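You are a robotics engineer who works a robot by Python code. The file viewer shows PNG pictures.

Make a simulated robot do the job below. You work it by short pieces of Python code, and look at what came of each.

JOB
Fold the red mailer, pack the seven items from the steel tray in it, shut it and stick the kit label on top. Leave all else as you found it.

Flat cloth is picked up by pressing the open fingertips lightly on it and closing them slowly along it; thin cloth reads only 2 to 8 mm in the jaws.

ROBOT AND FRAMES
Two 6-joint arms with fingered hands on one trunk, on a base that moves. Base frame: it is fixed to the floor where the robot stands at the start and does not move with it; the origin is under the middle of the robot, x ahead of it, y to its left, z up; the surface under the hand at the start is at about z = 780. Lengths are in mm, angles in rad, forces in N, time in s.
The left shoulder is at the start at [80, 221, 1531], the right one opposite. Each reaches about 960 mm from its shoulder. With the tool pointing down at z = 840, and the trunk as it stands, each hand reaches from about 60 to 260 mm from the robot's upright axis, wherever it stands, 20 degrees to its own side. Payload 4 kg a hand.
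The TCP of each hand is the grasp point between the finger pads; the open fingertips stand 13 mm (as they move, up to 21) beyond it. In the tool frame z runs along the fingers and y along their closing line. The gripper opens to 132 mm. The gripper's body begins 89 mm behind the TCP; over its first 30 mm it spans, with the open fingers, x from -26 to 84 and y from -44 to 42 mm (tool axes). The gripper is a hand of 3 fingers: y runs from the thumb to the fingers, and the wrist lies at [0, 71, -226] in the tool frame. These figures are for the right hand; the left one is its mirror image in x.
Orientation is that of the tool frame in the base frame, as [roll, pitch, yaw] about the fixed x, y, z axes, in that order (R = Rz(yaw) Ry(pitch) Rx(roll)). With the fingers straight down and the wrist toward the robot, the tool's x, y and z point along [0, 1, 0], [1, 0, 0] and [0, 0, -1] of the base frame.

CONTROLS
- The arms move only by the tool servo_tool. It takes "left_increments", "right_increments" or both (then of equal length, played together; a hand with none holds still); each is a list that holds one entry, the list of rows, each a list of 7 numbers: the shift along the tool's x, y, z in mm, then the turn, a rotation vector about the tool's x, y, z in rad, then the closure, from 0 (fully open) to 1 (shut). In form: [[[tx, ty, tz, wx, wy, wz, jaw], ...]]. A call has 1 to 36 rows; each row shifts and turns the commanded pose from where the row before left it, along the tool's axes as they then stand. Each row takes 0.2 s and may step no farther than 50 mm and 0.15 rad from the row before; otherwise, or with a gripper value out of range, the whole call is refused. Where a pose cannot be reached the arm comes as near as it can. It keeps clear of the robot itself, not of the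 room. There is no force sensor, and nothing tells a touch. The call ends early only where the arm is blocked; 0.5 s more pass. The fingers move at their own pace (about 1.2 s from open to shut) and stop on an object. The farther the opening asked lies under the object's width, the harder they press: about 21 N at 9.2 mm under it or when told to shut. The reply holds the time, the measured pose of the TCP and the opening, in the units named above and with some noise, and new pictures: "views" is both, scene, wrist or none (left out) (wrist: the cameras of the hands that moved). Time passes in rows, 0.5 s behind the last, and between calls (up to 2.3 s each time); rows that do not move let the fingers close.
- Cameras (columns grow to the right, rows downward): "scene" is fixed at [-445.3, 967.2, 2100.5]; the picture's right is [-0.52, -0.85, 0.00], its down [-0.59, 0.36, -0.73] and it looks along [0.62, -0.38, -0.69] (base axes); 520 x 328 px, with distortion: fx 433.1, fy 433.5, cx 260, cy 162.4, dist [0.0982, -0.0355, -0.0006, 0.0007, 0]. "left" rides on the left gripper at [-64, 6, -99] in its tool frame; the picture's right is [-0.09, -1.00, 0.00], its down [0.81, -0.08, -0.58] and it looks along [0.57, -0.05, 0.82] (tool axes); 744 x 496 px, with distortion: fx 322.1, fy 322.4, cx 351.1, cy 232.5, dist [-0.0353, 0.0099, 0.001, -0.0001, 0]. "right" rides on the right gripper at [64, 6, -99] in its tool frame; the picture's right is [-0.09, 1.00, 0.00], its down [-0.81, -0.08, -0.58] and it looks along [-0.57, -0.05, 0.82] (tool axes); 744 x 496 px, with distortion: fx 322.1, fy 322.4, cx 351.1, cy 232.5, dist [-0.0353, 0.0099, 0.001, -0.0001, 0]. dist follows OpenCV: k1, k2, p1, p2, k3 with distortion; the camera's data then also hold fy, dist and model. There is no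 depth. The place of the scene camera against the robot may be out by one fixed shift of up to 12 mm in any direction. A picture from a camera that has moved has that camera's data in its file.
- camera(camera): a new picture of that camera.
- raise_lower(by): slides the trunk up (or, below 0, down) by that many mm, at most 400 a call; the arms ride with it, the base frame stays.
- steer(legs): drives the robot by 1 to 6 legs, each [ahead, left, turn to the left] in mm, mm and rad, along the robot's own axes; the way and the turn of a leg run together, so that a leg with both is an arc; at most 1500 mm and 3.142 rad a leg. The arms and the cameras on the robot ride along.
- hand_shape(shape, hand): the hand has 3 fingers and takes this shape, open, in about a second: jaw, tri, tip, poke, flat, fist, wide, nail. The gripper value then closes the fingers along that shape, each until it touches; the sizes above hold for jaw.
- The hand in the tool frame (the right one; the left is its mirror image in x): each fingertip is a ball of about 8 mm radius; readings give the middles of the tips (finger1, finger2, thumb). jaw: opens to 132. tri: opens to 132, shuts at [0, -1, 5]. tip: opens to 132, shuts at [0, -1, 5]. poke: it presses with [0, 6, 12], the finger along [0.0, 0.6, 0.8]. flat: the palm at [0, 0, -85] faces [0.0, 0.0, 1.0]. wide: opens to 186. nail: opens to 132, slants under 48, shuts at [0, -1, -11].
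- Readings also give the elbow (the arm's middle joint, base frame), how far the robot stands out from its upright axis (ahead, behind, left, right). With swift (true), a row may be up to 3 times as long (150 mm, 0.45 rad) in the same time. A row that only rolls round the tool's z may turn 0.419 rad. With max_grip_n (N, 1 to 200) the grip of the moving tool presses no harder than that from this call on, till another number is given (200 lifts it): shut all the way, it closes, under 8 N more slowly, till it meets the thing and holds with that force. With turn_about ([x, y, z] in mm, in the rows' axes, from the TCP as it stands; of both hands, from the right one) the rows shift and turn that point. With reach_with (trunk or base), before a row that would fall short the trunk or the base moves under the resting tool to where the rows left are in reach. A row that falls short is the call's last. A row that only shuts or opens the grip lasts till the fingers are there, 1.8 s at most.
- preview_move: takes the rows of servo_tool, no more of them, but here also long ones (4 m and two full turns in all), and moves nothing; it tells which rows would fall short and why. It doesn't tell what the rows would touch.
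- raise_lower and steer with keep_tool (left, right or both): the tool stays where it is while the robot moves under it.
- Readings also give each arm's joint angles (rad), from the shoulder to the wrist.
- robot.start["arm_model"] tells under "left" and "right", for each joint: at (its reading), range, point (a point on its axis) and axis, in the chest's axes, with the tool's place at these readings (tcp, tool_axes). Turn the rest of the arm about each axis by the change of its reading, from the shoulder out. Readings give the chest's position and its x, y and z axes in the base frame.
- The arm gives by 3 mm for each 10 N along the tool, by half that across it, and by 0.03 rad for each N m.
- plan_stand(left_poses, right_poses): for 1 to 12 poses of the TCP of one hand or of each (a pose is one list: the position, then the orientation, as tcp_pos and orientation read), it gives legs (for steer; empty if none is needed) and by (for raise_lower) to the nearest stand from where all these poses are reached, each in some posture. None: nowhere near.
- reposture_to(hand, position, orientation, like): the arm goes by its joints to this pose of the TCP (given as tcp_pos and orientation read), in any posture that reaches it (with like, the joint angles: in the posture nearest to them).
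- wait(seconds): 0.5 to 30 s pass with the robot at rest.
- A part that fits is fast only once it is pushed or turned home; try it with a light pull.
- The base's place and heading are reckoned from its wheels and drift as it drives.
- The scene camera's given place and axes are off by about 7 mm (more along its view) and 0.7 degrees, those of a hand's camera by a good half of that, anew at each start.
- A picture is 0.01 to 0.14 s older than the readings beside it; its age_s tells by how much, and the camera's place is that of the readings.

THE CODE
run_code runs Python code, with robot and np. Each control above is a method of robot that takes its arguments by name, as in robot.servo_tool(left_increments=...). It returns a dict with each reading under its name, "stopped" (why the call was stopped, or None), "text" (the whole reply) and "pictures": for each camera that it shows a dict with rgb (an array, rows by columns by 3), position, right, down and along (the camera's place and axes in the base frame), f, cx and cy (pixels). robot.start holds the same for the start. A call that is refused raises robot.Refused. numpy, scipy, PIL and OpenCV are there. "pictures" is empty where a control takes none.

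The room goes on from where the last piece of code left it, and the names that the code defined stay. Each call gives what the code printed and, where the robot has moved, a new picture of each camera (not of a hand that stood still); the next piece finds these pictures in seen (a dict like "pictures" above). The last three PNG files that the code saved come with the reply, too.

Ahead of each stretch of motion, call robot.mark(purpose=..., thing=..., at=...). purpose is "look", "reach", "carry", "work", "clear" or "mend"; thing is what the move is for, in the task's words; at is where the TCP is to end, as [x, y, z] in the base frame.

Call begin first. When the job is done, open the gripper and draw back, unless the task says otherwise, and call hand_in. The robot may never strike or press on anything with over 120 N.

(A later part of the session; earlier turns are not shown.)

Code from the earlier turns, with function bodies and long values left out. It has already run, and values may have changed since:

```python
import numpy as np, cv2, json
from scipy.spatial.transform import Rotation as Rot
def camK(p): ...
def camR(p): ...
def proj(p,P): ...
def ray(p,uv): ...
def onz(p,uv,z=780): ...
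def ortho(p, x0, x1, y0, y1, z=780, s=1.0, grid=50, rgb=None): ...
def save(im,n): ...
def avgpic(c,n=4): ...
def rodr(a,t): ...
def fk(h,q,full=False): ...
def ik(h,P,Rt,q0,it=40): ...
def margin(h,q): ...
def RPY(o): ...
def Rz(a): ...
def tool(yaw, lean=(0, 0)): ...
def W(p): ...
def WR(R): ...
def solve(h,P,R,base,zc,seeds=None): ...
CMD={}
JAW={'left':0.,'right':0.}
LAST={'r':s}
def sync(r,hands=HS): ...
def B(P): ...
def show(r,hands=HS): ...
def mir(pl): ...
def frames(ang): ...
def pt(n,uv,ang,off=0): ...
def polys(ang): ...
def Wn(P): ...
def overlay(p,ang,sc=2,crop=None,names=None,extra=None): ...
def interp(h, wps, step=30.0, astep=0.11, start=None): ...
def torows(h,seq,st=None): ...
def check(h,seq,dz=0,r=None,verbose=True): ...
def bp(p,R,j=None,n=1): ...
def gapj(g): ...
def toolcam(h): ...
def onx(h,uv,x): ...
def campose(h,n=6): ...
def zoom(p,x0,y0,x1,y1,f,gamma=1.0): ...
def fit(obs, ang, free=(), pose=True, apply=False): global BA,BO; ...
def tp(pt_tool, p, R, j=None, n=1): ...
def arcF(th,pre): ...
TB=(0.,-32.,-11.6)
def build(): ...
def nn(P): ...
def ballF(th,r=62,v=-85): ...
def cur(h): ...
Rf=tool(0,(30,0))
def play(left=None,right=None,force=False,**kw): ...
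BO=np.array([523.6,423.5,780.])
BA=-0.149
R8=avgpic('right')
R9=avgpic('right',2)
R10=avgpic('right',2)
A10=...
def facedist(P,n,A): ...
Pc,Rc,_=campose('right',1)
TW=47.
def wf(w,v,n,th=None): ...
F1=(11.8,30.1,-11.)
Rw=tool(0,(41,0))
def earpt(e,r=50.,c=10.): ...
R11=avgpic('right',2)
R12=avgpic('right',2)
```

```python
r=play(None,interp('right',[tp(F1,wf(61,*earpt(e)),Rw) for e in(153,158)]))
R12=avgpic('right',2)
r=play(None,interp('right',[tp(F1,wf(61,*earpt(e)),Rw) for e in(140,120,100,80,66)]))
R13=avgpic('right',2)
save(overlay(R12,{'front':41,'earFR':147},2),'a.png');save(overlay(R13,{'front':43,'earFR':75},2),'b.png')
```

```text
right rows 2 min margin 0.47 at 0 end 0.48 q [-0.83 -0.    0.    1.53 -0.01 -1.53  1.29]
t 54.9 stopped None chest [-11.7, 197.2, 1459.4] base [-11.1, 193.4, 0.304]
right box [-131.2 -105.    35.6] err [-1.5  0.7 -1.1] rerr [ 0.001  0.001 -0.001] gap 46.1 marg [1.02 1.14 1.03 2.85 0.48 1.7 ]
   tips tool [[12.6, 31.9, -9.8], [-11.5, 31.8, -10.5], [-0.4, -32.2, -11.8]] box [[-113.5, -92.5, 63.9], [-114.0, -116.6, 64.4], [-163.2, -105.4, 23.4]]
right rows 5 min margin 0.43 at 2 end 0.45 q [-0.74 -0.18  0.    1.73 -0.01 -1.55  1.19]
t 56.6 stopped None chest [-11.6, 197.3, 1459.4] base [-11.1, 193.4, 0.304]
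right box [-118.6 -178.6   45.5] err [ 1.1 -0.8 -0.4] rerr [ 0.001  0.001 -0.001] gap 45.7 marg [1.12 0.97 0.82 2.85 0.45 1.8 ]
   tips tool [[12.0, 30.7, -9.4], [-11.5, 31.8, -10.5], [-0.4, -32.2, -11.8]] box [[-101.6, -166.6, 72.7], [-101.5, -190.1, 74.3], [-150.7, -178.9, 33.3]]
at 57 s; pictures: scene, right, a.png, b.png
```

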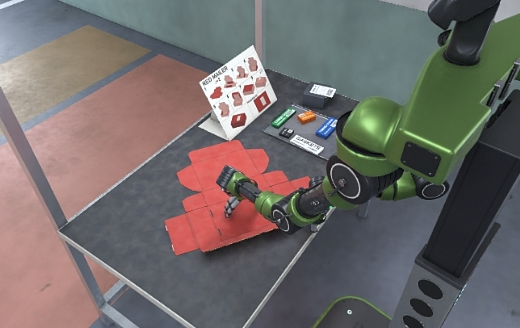

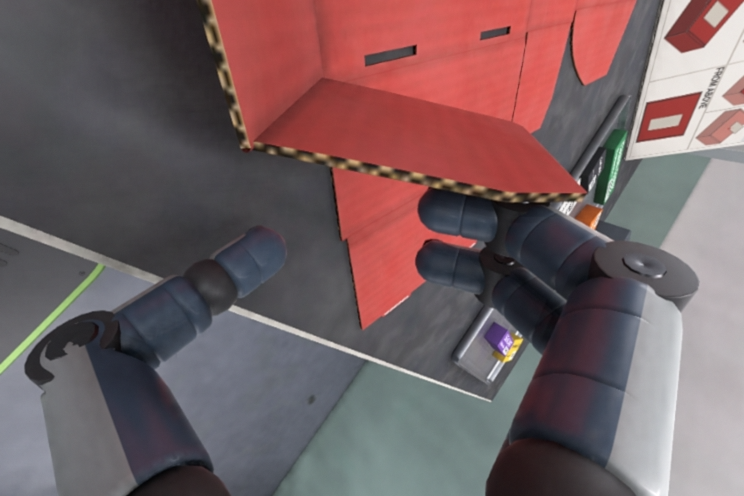

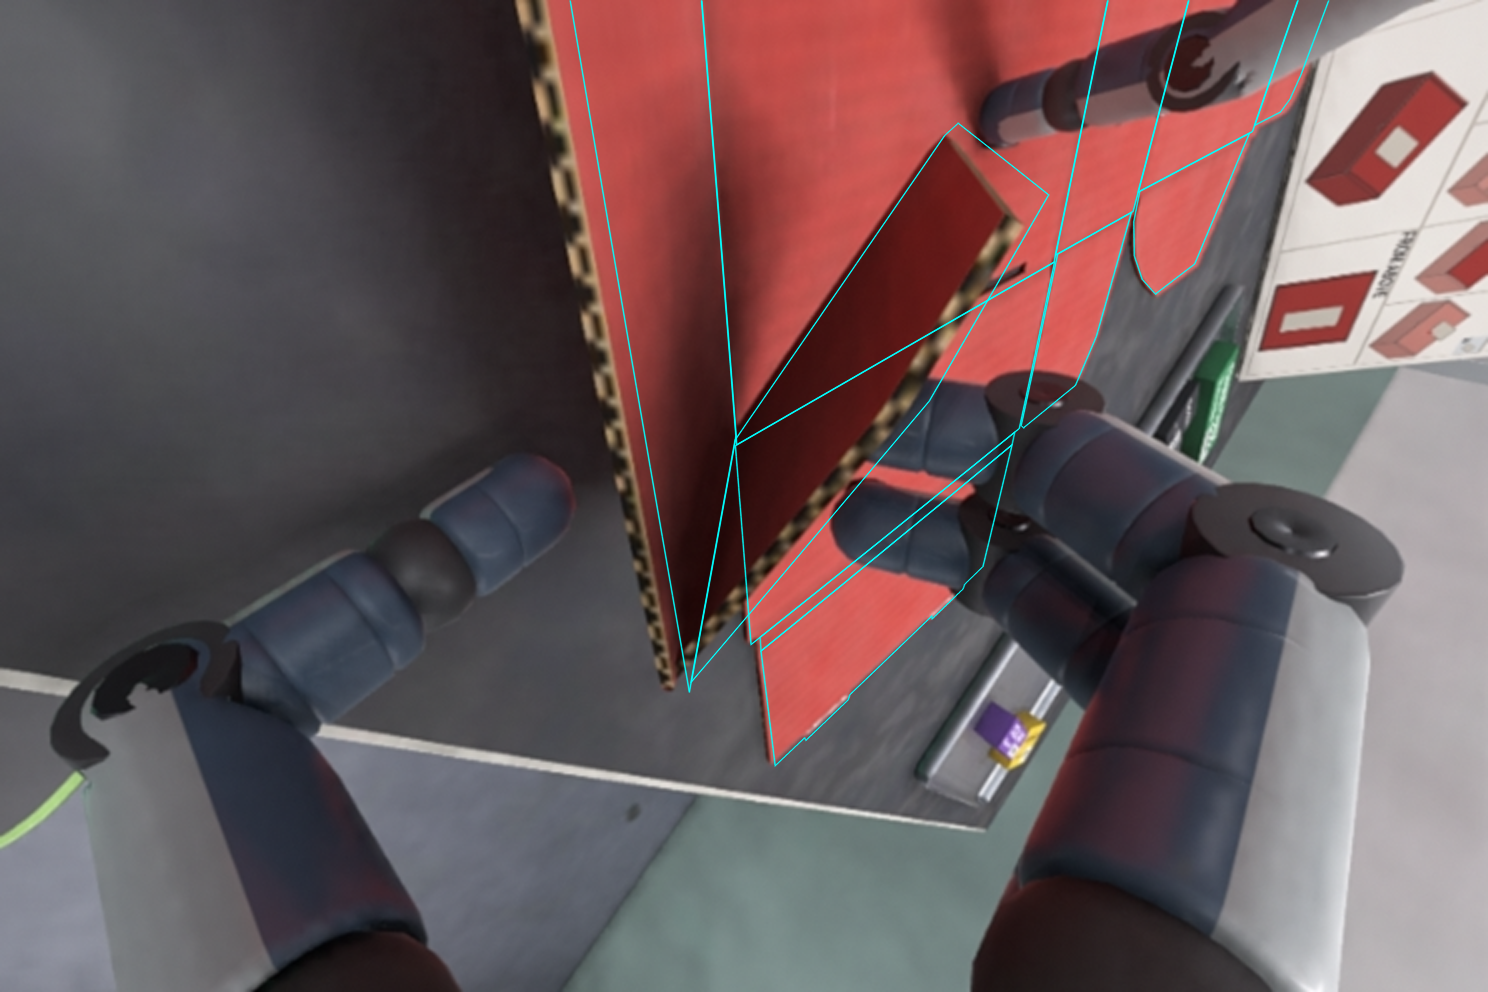

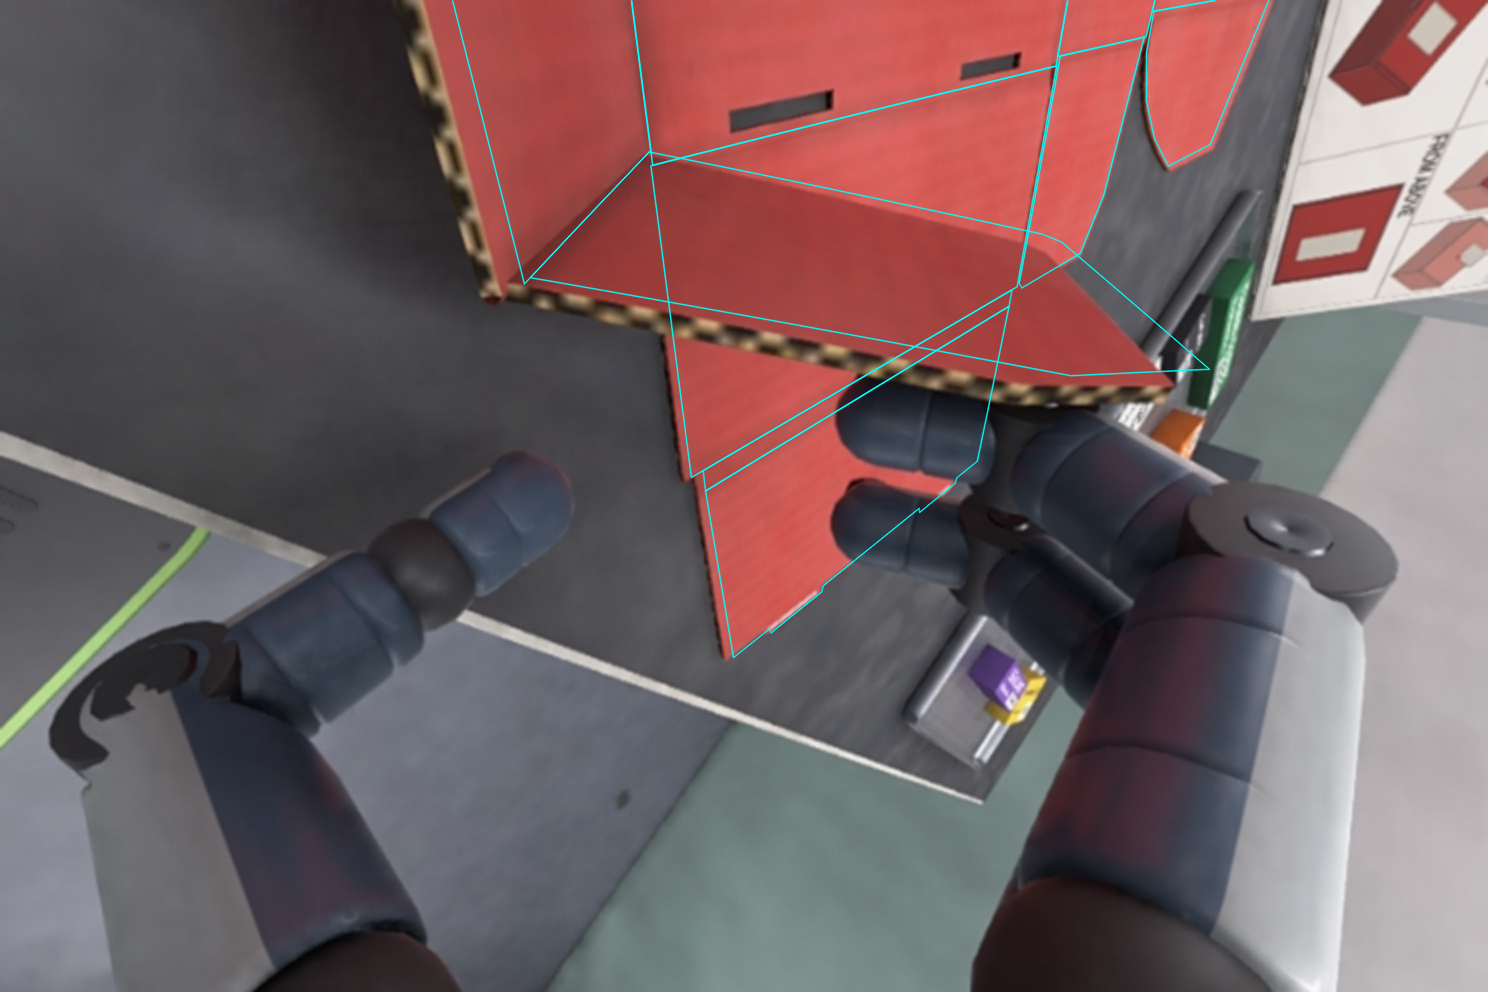

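```python
def rotv(deg): return rodr([0,1,0],np.radians(deg))
def wallgrip(eps,flip=True,dyaw=0):
    # tool axis (tip->wrist) at elevation eps from -u; flip: fingers outside, thumb inside
    R=tool(180 if flip else 0,(90-eps,0));return Rz(np.radians(dyaw))@R
def swing(K,beta,gam,v=40,w=60,kz=1):
    b=np.radians(beta);g=np.radians(beta+gam)
    return np.array([K-186*np.cos(b)-w*np.cos(g),v,kz+186*np.sin(b)+w*np.sin(g)])
r=LAST['r']
def chk(h,poses,dz,q0=None,base=None):
    C=np.array(r['chest axes']).T;c=np.array(r['chest position'])+[0,0,dz]
    if base is not None:
        C=Rz(base[2]);c=np.array([base[0],base[1],c[2]])
    q=np.array(q0 if q0 is not None else r[h+'_joint angles'],float);out=[]
    for P,R,j in poses:
        q,e=ik(h,C.T@(P-c),C.T@R,q);m=margin(h,q);m[2]=min(m[2],q[3]-0.3);out.append((m.min() if e<2e-3 else -e-1,int(m.argmin()),q.copy()))
    return out
for dz in(0,-60,-120):
  for flip in(True,False):
    wps=[bp((-60,40,110),tool(135 if flip else 45,(25,0))),bp(swing(93,0,43,w=110),wallgrip(52,flip)),bp(swing(93,0,43),wallgrip(52,flip))]
    wps+=[bp(swing(K,b,g),wallgrip(e,flip)) for K,b,g,e in[(70,25,45,68),(30,55,45,88),(0,85,45,108),(-10,105,45,125),(-10,120,45,138),(0,85,45,110),(10,45,50,90),(20,0,90,75)]]
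    sq=interp('left',wps,step=1e3,astep=10)
    o=chk('left',interp('left',wps),dz)
    print(dz,flip,' '.join('%.2f/%d'%(a,b) for a,b,c in o[::2]));print('    j7',[round(float(c[6]),2) for a,b,c in o[::3]])
```

```text
0 True 0.59/4 0.63/4 0.70/4 0.80/4 0.84/2 0.80/2 0.78/2 0.74/1 0.75/1 0.80/1 0.65/2 0.33/5 0.16/5 0.09/5 0.06/5 0.04/5 -1.05/2 -1.32/2 -1.28/2 -4.47/2 -1.26/3 -1.21/3 -1.14/3 -1.04/3 0.08/3 0.30/3
    j7 [1.12, 1.34, 1.53, 1.61, 1.59, 1.46, 1.69, 2.52, 2.84, 2.93, 2.96, 2.99, 2.99, -0.18, -0.21, -0.29, -0.47]
0 False 0.51/4 0.35/4 0.21/4 0.09/4 0.04/4 0.07/4 0.14/4 0.25/4 0.36/4 0.26/4 -1.03/4 -1.40/4 -1.74/4 -1.90/4 -1.70/4 -1.74/2 -1.92/2 -2.06/2 -2.03/2 -1.85/2 -1.62/2 -1.84/4 -1.98/4 -1.77/3 -1.43/3 -1.20/3
    j7 [0.99, 0.8, 0.53, 0.22, -0.09, -0.4, -0.33, -0.33, -0.36, -0.35, -0.23, -0.26, -0.26, -0.23, 2.77, 2.69, 2.77]
-60 True 0.45/4 0.51/4 0.59/4 0.70/4 0.67/2 0.62/2 0.58/2 0.57/2 0.65/2 0.63/2 0.48/2 0.25/5 0.12/5 0.07/5 0.04/5 0.03/5 0.02/5 -1.24/5 -1.20/5 -3.21/4 -1.42/3 -1.47/3 -1.54/3 -1.62/3 -1.72/3 -1.85/3
    j7 [1.26, 1.48, 1.68, 1.78, 1.8, 1.74, 2.01, 2.64, 2.88, 2.95, 2.97, 2.99, 2.99, -2.78, -0.18, -0.23, -0.35]
-60 False 0.35/4 0.20/4 0.06/4 -1.08/4 -1.16/4 -1.13/4 -1.04/4 0.08/4 0.19/4 0.08/4 -1.27/4 -1.69/4 -2.09/4 -2.21/4 -2.03/4 -1.86/2 -2.00/2 -2.11/2 -2.09/2 -1.94/2 -1.60/2 -2.15/4 -2.28/4 -2.13/4 -1.72/3 -1.37/3
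    j7 [1.12, 0.9, 0.62, 0.28, -0.07, -0.4, -0.34, -0.35, -0.48, -0.5, -0.26, -0.3, -0.31, -0.26, 2.62, 2.44, 2.72]
-120 True 0.32/4 0.39/4 0.48/4 0.58/4 0.52/2 0.46/2 0.42/2 0.39/2 0.46/2 0.45/2 0.33/2 0.18/5 0.08/5 0.04/5 0.03/5 0.02/5 0.02/5 -1.18/5 -1.15/5 0.02/5 0.03/5 0.04/5 0.06/5 0.11/5 0.20/5 0.37/5
    j7 [1.39, 1.61, 1.81, 1.94, 1.99, 2.0, 2.26, 2.73, 2.92, 2.97, 2.98, 2.99, 2.99, 2.98, 2.97, 2.92, 2.8]
-120 False 0.22/4 0.07/4 -1.09/4 -1.27/4 -1.38/4 -1.37/4 -1.29/4 -1.14/4 0.01/4 -1.12/4 -1.56/4 -2.07/4 -2.35/4 -2.36/4 -2.26/4 -1.74/4 -1.84/4 -1.96/4 -1.93/4 -1.79/4 -1.83/4 -2.34/4 -2.38/4 -2.37/4 -2.09/4 -1.62/4
    j7 [1.24, 1.01, 0.73, 0.36, -0.04, -0.4, -0.35, -0.4, -0.81, -0.75, -0.38, -0.52, -0.57, -0.4, -0.79, -1.12, -0.53]
at 57 s; pictures: none, as the robot has not moved
```

```python
NP=(0,0,-11.)
robot.mark(purpose='work',thing='red mailer front right ear',at=W(wf(50,-100,-5)).tolist())
sq=interp('right',[tp(F1,wf(61,*earpt(e)),Rw) for e in(85,105,125,142,156)]+[tp(NP,wf(61,-101,-4.5),Rw,0.85,2),tp(NP,wf(61,-100,-4.5),Rw,1.0,2),tp(NP,wf(61,-100,-4.5),Rw,1.0,1)])
r=play(None,sq,max_grip_n=25)
R14=avgpic('right',2);save(overlay(R14,{'front':42,'earFR':175},2),'a.png')
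```

```text
right rows 10 min margin 0.43 at 1 end 0.49 q [-0.84  0.01  0.    1.5  -0.01 -1.52  1.29]
t 59.6 stopped None chest [-11.7, 197.5, 1459.4] base [-11.1, 193.4, 0.304]
right box [-132.9  -98.7   35.4] err [-2.2  1.3  1.2] rerr [ 0.     0.001 -0.003] gap 12.5 marg [1.01 1.16 1.05 2.85 0.49 1.69]
   tips tool [[12.2, 13.5, -13.3], [-12.2, 10.8, -12.4], [-0.1, -10.9, -15.3]] box [[-131.4, -86.5, 54.3], [-132.9, -110.9, 51.8], [-151.2, -98.8, 39.8]]
at 60 s; pictures: scene, right, a.png
```

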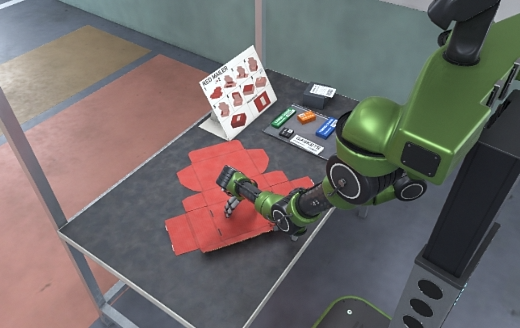

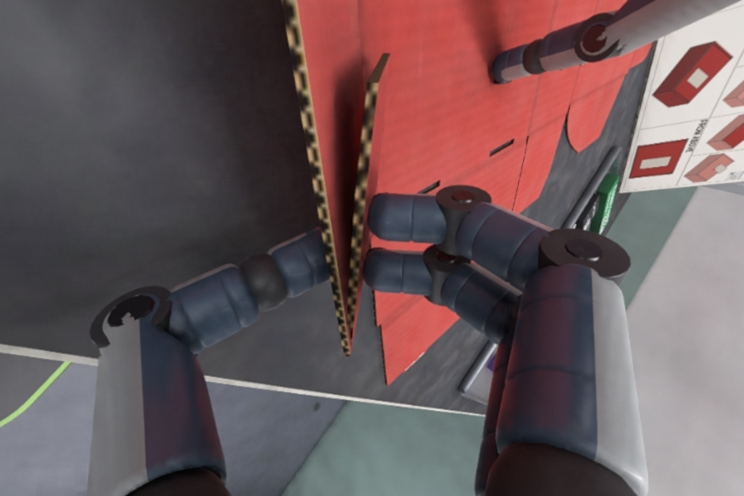

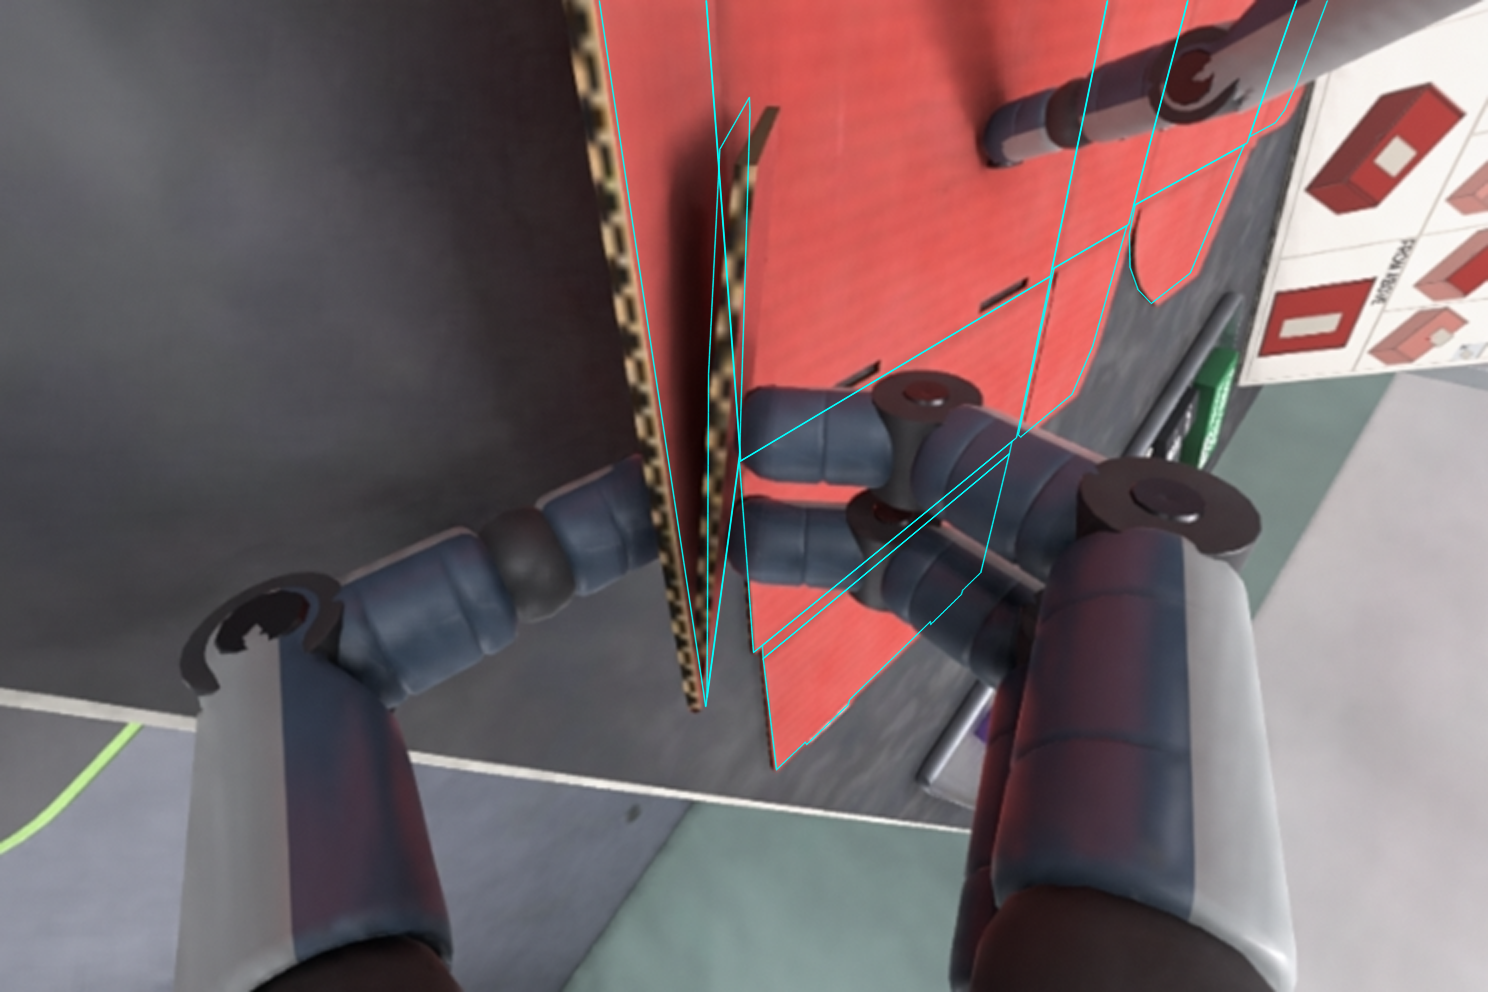

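```python
r=LAST['r']
class frame:
    def __init__(s_,o,a): s_.o,s_.a=np.array(o,float),a
    def __enter__(s_):
        global BO,BA;s_.sv=(BO,BA);BO,BA=s_.o,s_.a
    def __exit__(s_,*a):
        global BO,BA;BO,BA=s_.sv
BO1,BA1=np.array([442,334,780.]),np.radians(14)
Rb,RR=cur('right')
wp=[]
for f in np.linspace(0,1,9)[1:]:
    with frame(BO+f*(BO1-BO),BA+f*(BA1-BA)): wp.append(bp(Rb+[0,0,3],RR))
sqR=interp('right',wp);print(len(sqR));check('right',sqR)
Lnow=CMD['left']
for dz in(0,-60,-100):
  with frame(BO1,BA1):
    wps=[(Lnow[0]+[-30,10,90],WR(tool(50,(25,0))),0),bp((-80,60,130),tool(0,(45,0))),bp((-120,20,140),tool(-90,(45,0))),bp(swing(93,0,43,v=-28,w=125),wallgrip(52)),bp(swing(93,0,43,v=-28),wallgrip(52))]
    wps+=[bp(swing(K,b,g,v=-28),wallgrip(e)) for K,b,g,e in[(70,25,45,68),(30,55,45,88),(0,85,45,108),(-20,105,45,125),(-20,120,45,138),(-20,85,45,110),(-10,40,45,85),(60,15,60,72),(93,0,90,75)]]
    o=chk('left',interp('left',wps),dz)
    print(dz,len(o),' '.join('%.2f/%d'%(a,b) for a,b,c in o[::2]));print('    j7',[round(float(c[6]),2) for a,b,c in o[::4]])
```

```text
8
right rows 8 min margin 0.48 at 1 end 0.54 q [-0.66 -0.44  0.    1.91 -0.01 -1.46  0.72]
0 81 0.52/4 0.41/4 0.33/4 0.29/4 0.28/4 0.29/4 0.32/4 0.24/4 0.17/4 0.12/4 0.08/4 0.05/4 0.04/4 0.05/4 0.08/4 0.13/4 0.18/4 0.25/4 0.33/4 0.41/4 0.40/0 0.37/0 0.50/0 0.62/0 0.65/2 0.51/2 0.48/2 0.41/5 0.32/5 0.28/5 0.24/5 -1.02/2 -1.26/2 -4.58/5 -4.64/2 -4.78/2 -4.41/2 -4.78/2 -4.71/2 -4.22/2 -4.25/2
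    j7 [1.04, 0.9, 0.71, 0.56, 0.34, 0.08, -0.2, -0.49, -0.76, -1.02, -1.29, -1.37, -1.82, -2.43, -2.68, -2.76, -2.79, -3.0, 3.0, 3.0, 3.0]
-60 81 0.37/4 0.26/4 0.18/4 0.13/4 0.11/4 0.11/4 0.13/4 0.06/4 -1.00/4 -1.06/4 -1.10/4 -1.11/4 -1.10/4 -1.07/4 -1.01/4 0.06/4 0.12/4 0.20/4 0.28/4 0.37/4 0.40/0 0.37/0 0.50/0 0.62/0 0.47/2 0.37/2 0.36/2 0.29/4 0.19/4 0.15/4 0.19/4 0.21/5 0.22/5 0.15/4 0.10/4 0.18/4 0.29/4 0.25/2 0.37/2 0.50/2 0.62/2
    j7 [1.17, 0.98, 0.74, 0.56, 0.29, -0.02, -0.35, -0.66, -0.93, -1.19, -1.46, -1.55, -1.98, -2.53, -2.72, -2.76, -2.78, -2.73, -2.57, -2.21, -2.14]
-100 81 0.28/4 0.17/4 0.08/4 0.02/4 -1.01/4 -1.02/4 0.00/4 -1.09/4 -1.17/4 -1.22/4 -1.24/4 -1.24/4 -1.21/4 -1.15/4 -1.07/4 0.01/4 0.09/4 0.17/4 0.26/4 0.35/4 0.40/0 0.37/0 0.50/0 0.54/2 0.37/2 0.28/2 0.29/2 0.18/4 0.09/4 0.06/4 0.09/4 0.21/5 -4.20/2 -4.34/4 -4.28/2 -1.65/3 -1.82/3 -2.04/2 -2.20/2 -2.26/3 -2.17/3
    j7 [1.24, 1.04, 0.77, 0.55, 0.24, -0.11, -0.47, -0.79, -1.05, -1.3, -1.57, -1.66, -2.09, -2.59, -2.74, -2.77, -2.88, -3.0, 0.45, 0.65, 0.7]
at 60 s; pictures: none, as the robot has not moved
```

```python
SHAPE={'left':'jaw','right':'nail'}
def handsph(h,j,shape=None,named=False):
    shape=shape or SHAPE[h];g=132*(1-j);y=8+g/2
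    if shape=='nail' and g<=50:
        tip=np.array([y,-11.]);dip=tip+[16,-17];pip=np.array([41+(y-8)*0.57,-55.])
    else:
        f=g/132;tip=np.array([y,5+ 4*f*(1-f)*8]);dip=np.array([22+f*41,-12-f*6+4*f*(1-f)*5]);pip=np.array([38+f*13,-41-f*10+4*f*(1-f)*3])
    bs=np.array([24.,-100])
    S=[];N=[]
    for nm,x,sg in(('f1',12,1),('f2',-12,1),('th',0,-1)):
        for k,(a,b,r0,r1,n) in enumerate(((tip,dip,8.5,10,2),(dip,pip,10,13.5,3),(pip,bs,13.5,15,4))):
            for i in range(n):
                p=a+(b-a)*i/n;S.append((x,sg*p[0],p[1],r0+(r1-r0)*i/n));N.append(nm+str(k)+str(i))
    for p in[(0,17,-112,28),(0,-17,-112,28),(0,5,-150,45),(0,38,-188,45),(0,71,-226,56),(64,6,-108,21),(42,6,-120,18)]:
        S.append(p);N.append('cam' if p[0]>30 else 'body')
    S=np.array(S,float)
    if h=='left':S[:,0]*=-1
    return (S,N) if named else S
def spheres(h,P,R,j,q=None,r=None):
    S=handsph(h,j);C=np.c_[P+S[:,:3]@R.T,S[:,3]]
    if q is not None:
        r=r or LAST['r'];Cx=np.array(r['chest axes']).T;c=np.array(r['chest position'])
        pts=fk(h,q,True)[2]@Cx.T+c
        C=np.r_[C,[np.r_[pts[2]+(pts[4]-pts[2])*f,52 if f>0.1 else 70] for f in np.linspace(0,0.9,7)]]
    return C
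def armsgap(sl,sr,dz=0):
    n=max(len(sl),len(sr));sl=list(sl)+[sl[-1]]*(n-len(sl));sr=list(sr)+[sr[-1]]*(n-len(sr));global r
    r=LAST['r'];ql=chk('left',sl,dz);qr=chk('right',sr,dz);out=[]
    rr=dict(r);rr['chest position']=np.array(r['chest position'])+[0,0,dz]
    for a,b,u,v in zip(sl,sr,ql,qr):
        A_=spheres('left',*a,u[2],rr);B_=spheres('right',*b,v[2],rr)
        out.append((np.linalg.norm(A_[:,None,:3]-B_[None,:,:3],axis=2)-A_[:,None,3]-B_[None,:,3]).min())
    return np.array(out)
def here(h): return [(CMD[h][0],CMD[h][1],JAW[h])]
def jpath(h,start,goal,seed=None,step=42.,astep=0.14,dz=0,nmin=1):
    r=LAST['r'];C=np.array(r['chest axes']).T;c=np.array(r['chest position'])+[0,0,dz]
    q0,e0=ik(h,C.T@(start[0]-c),C.T@start[1],r[h+'_joint angles'])
    q1,e1=ik(h,C.T@(goal[0]-c),C.T@goal[1],seed if seed is not None else q0,it=80)
    assert e0<3e-3 and e1<3e-3,(e0,e1,q1)
    fs=np.linspace(0,1,200);ps=[fk(h,q0+f*(q1-q0)) for f in fs]
    d=np.r_[0,np.cumsum([max(np.linalg.norm(a[0]-b[0])/step,np.linalg.norm(Rot.from_matrix(a[1].T@b[1]).as_rotvec())/astep) for a,b in zip(ps,ps[1:])])]
    n=max(nmin,int(np.ceil(d[-1])));out=[]
    for i in range(1,n+1):
        f=np.interp(d[-1]*i/n,d,fs);P,R=fk(h,q0+f*(q1-q0));R=C@R;U,_,V=np.linalg.svd(R)
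        out.append((C@P+c,U@V,start[2]+(goal[2]-start[2])*i/n))
    out[-1]=(np.array(goal[0],float),goal[1],goal[2]);print('jpath',h,n,q0.round(2),'->',q1.round(2))
    return out
def low(h,seq): return np.array([ (lambda S:(S[:,2]-S[:,3]).min()-780)(spheres(h,*p)) for p in seq])
Lb,LR=cur('left')
sl=interp('left',[bp(Lb+[0,0,30],LR,0,1),bp(Lb+[-10,15,70],LR,0.1,1)],step=45)
with frame(BO1,BA1): goal=bp((-165,130,135),wallgrip(55),gapj(50))
sl+=jpath('left',sl[-1],goal,seed=[0,0,0,1.8,0,-1,-2.0])
wp=[bp(Rb,RR,None,2)]
for f in (lambda x:x*x*(3-2*x))(np.linspace(0,1,13)[1:]):
    with frame(BO+f*(BO1-BO),BA+f*(BA1-BA)): wp.append(bp(Rb+[0,0,3*min(1,4*f)],RR))
sr=interp('right',wp)
print(check('left',sl).round(2));print(low('left',sl).round(0));print(armsgap(sl,sr).round(0));print([B(p[0]).round(0) for p in sl[::3]])
```

```text
jpath left 33 [-0.13  0.39  0.    1.14  0.73 -1.63  1.19] -> [-0.95 -0.77  0.    2.14 -1.39 -0.87 -1.53]
left rows 35 min margin 0.38 at 34 end 0.38 q [-0.95 -0.77  0.    2.14 -1.39 -0.87 -1.53]
[0.51 0.38 0.41 0.44 0.46 0.49 0.51 0.54 0.56 0.59 0.61 0.63 0.66 0.68 0.7  0.73 0.75 0.77 0.79 0.81 0.82 0.79 0.77 0.74 0.71 0.67 0.64 0.61 0.58 0.54 0.51
 0.48 0.44 0.41 0.38]
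[ 19.  56.  41.  24.  10.  -1. -10. -18. -23. -27. -29. -30. -29. -28. -26. -23. -19. -15. -10.  -4.   1.   7.  14.  21.  28.  35.  36.  37.  41.  46.  52.
  61.  71.  83.  97.]
[ 29.  40.  32.  27.  29.  35.  47.  61.  73.  85.  96. 102.  95.  87.  79.  76.  66.  60.  57.  58.  59.  59.  60.  60.  56.  52.  50.  51.  57.  64.  74.
  86.  98. 110. 122.]
[array([15.,  5., 36.]), array([-2., 15., 52.]), array([-14.,   4.,  33.]), array([-28., -12.,  27.]), array([-48., -32.,  28.]), array([-74., -54.,  32.]), array([-105.,  -74.,   38.]), array([-141.,  -87.,   44.]), array([-178.,  -91.,   54.]), array([-213.,  -85.,   68.]), array([-242.,  -70.,   89.]), array([-264.,  -50.,  122.])]
at 60 s; pictures: none, as the robot has not moved
```

```python
with frame(BO1,BA1): goal=bp((-160,120,125),wallgrip(55),gapj(50))
p0=W(Lb+[-5,10,70])
with frame(BO1,BA1):
    wps=[(W(Lb)*0+p0,CMD['left'][1],0.05,2),bp((-20,150,115),tool(25,(38,0)),0.2),bp((-90,150,115),tool(-45,(50,0)),0.35),bp((-130,140,120),tool(-115,(45,0)),0.5),goal]
sl=interp('left',wps,step=40,astep=0.145)
print(check('left',sl).round(2));print(low('left',sl).round(0));print(armsgap(sl,sr).round(0))
pv=robot.preview_move(left_increments=[torows('left',sl[:36])],right_increments=[torows('right',(sr+[sr[-1]]*40)[:min(36,len(sl))])]);print(pv['text'])
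```

```text
left rows 35 min margin 0.24 at 6 end 0.42 q [-0.98 -0.73  0.    2.1  -1.39 -0.89 -1.52]
[0.49 0.39 0.33 0.29 0.26 0.24 0.24 0.25 0.29 0.28 0.29 0.3  0.31 0.33 0.36 0.39 0.42 0.45 0.44 0.43 0.43 0.43 0.43 0.44 0.45 0.46 0.48 0.54 0.53 0.51 0.49
 0.47 0.45 0.43 0.42]
[23. 57. 61. 61. 61. 61. 62. 63. 65. 62. 61. 60. 60. 61. 62. 65. 68. 71. 76. 81. 86. 91. 96. 92. 88. 85. 82. 81. 80. 80. 80. 81. 83. 85. 87.]
[ 32.  38.  35.  38.  50.  65.  73.  83. 101. 117. 116. 114. 110. 103.  97.  93.  94.  93.  86.  81.  77.  74.  73.  73.  75.  79.  83.  91.  98.  98. 100.
 102. 105. 108. 111.]
every row is in reach
left fingertips at the last pose, as now bent (base frame): [[200.0, 408.0, 858.0], [206.0, 385.0, 858.0], [322.0, 426.0, 944.0]]
right fingertips at the last pose, as now bent (base frame): [[337.0, 218.0, 836.0], [341.0, 194.0, 834.0], [321.0, 202.0, 821.0]]
at 60 s; pictures: scene
```

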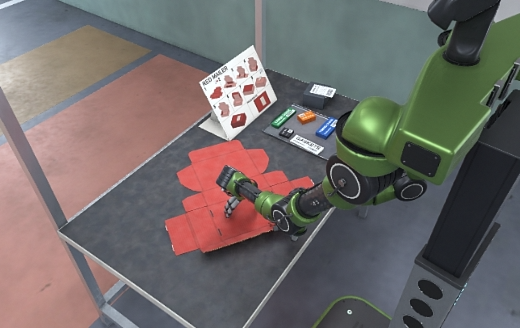

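```python
with frame(BO1,BA1):
    wps=[(p0+[0,0,8],CMD['left'][1],0.05,2),bp((-20,150,133),tool(25,(38,0)),0.2),bp((-90,150,135),tool(-45,(50,0)),0.35),bp((-130,140,132),tool(-115,(45,0)),0.5),goal]
sl=interp('left',wps,step=45,astep=0.145)
robot.mark(purpose='carry',thing='red mailer',at=sr[-1][0].tolist())
r=play(sl,sr)
BO,BA=BO1.copy(),BA1
R15=avgpic('right');L15=avgpic('left');S15=avgpic('scene')
A={'front':42,'earFR':170}
save(overlay(R15,A,2),'a.png');save(overlay(L15,A,2),'b.png');save(overlay(S15,A,5,(155,115,385,295)),'c.png')
```

```text
left rows 35 min margin 0.20 at 6 end 0.42 q [-0.98 -0.73  0.    2.1  -1.39 -0.89 -1.52]
right rows 14 min margin 0.48 at 5 end 0.54 q [-0.66 -0.44  0.    1.91 -0.01 -1.46  0.72]
t 68.1 stopped None chest [-9.5, 196.7, 1458.4] base [-11.1, 193.4, 0.304]
left box [-258.4  -51.8  124.7] err [ 2.8 -0.7 -0.3] rerr [0.006 0.003 0.002] gap 50.7 marg [0.85 0.42 0.46 1.47 1.07 1.48]
   tips tool [[-11.5, 33.8, 4.9], [11.8, 33.4, 4.8], [0.1, -33.7, 3.5]] box [[-285.8, -50.7, 101.4], [-276.6, -72.1, 101.6], [-230.9, -40.6, 141.1]]
right box [-150.1 -242.4   36.5] err [-0.3  0.7 -0.7] rerr [-0.002 -0.003 -0.005] gap 7.5 marg [1.19 0.7  0.64 2.85 0.55 2.25]
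   tips tool [[11.2, 13.1, -12.8], [-11.5, 9.8, -12.4], [0.1, -9.1, -13.3]] box [[-153.0, -231.4, 54.7], [-146.5, -253.3, 52.3], [-164.6, -248.2, 40.5]]
at 68 s; pictures: scene, right, left, a.png, b.png, c.png
```

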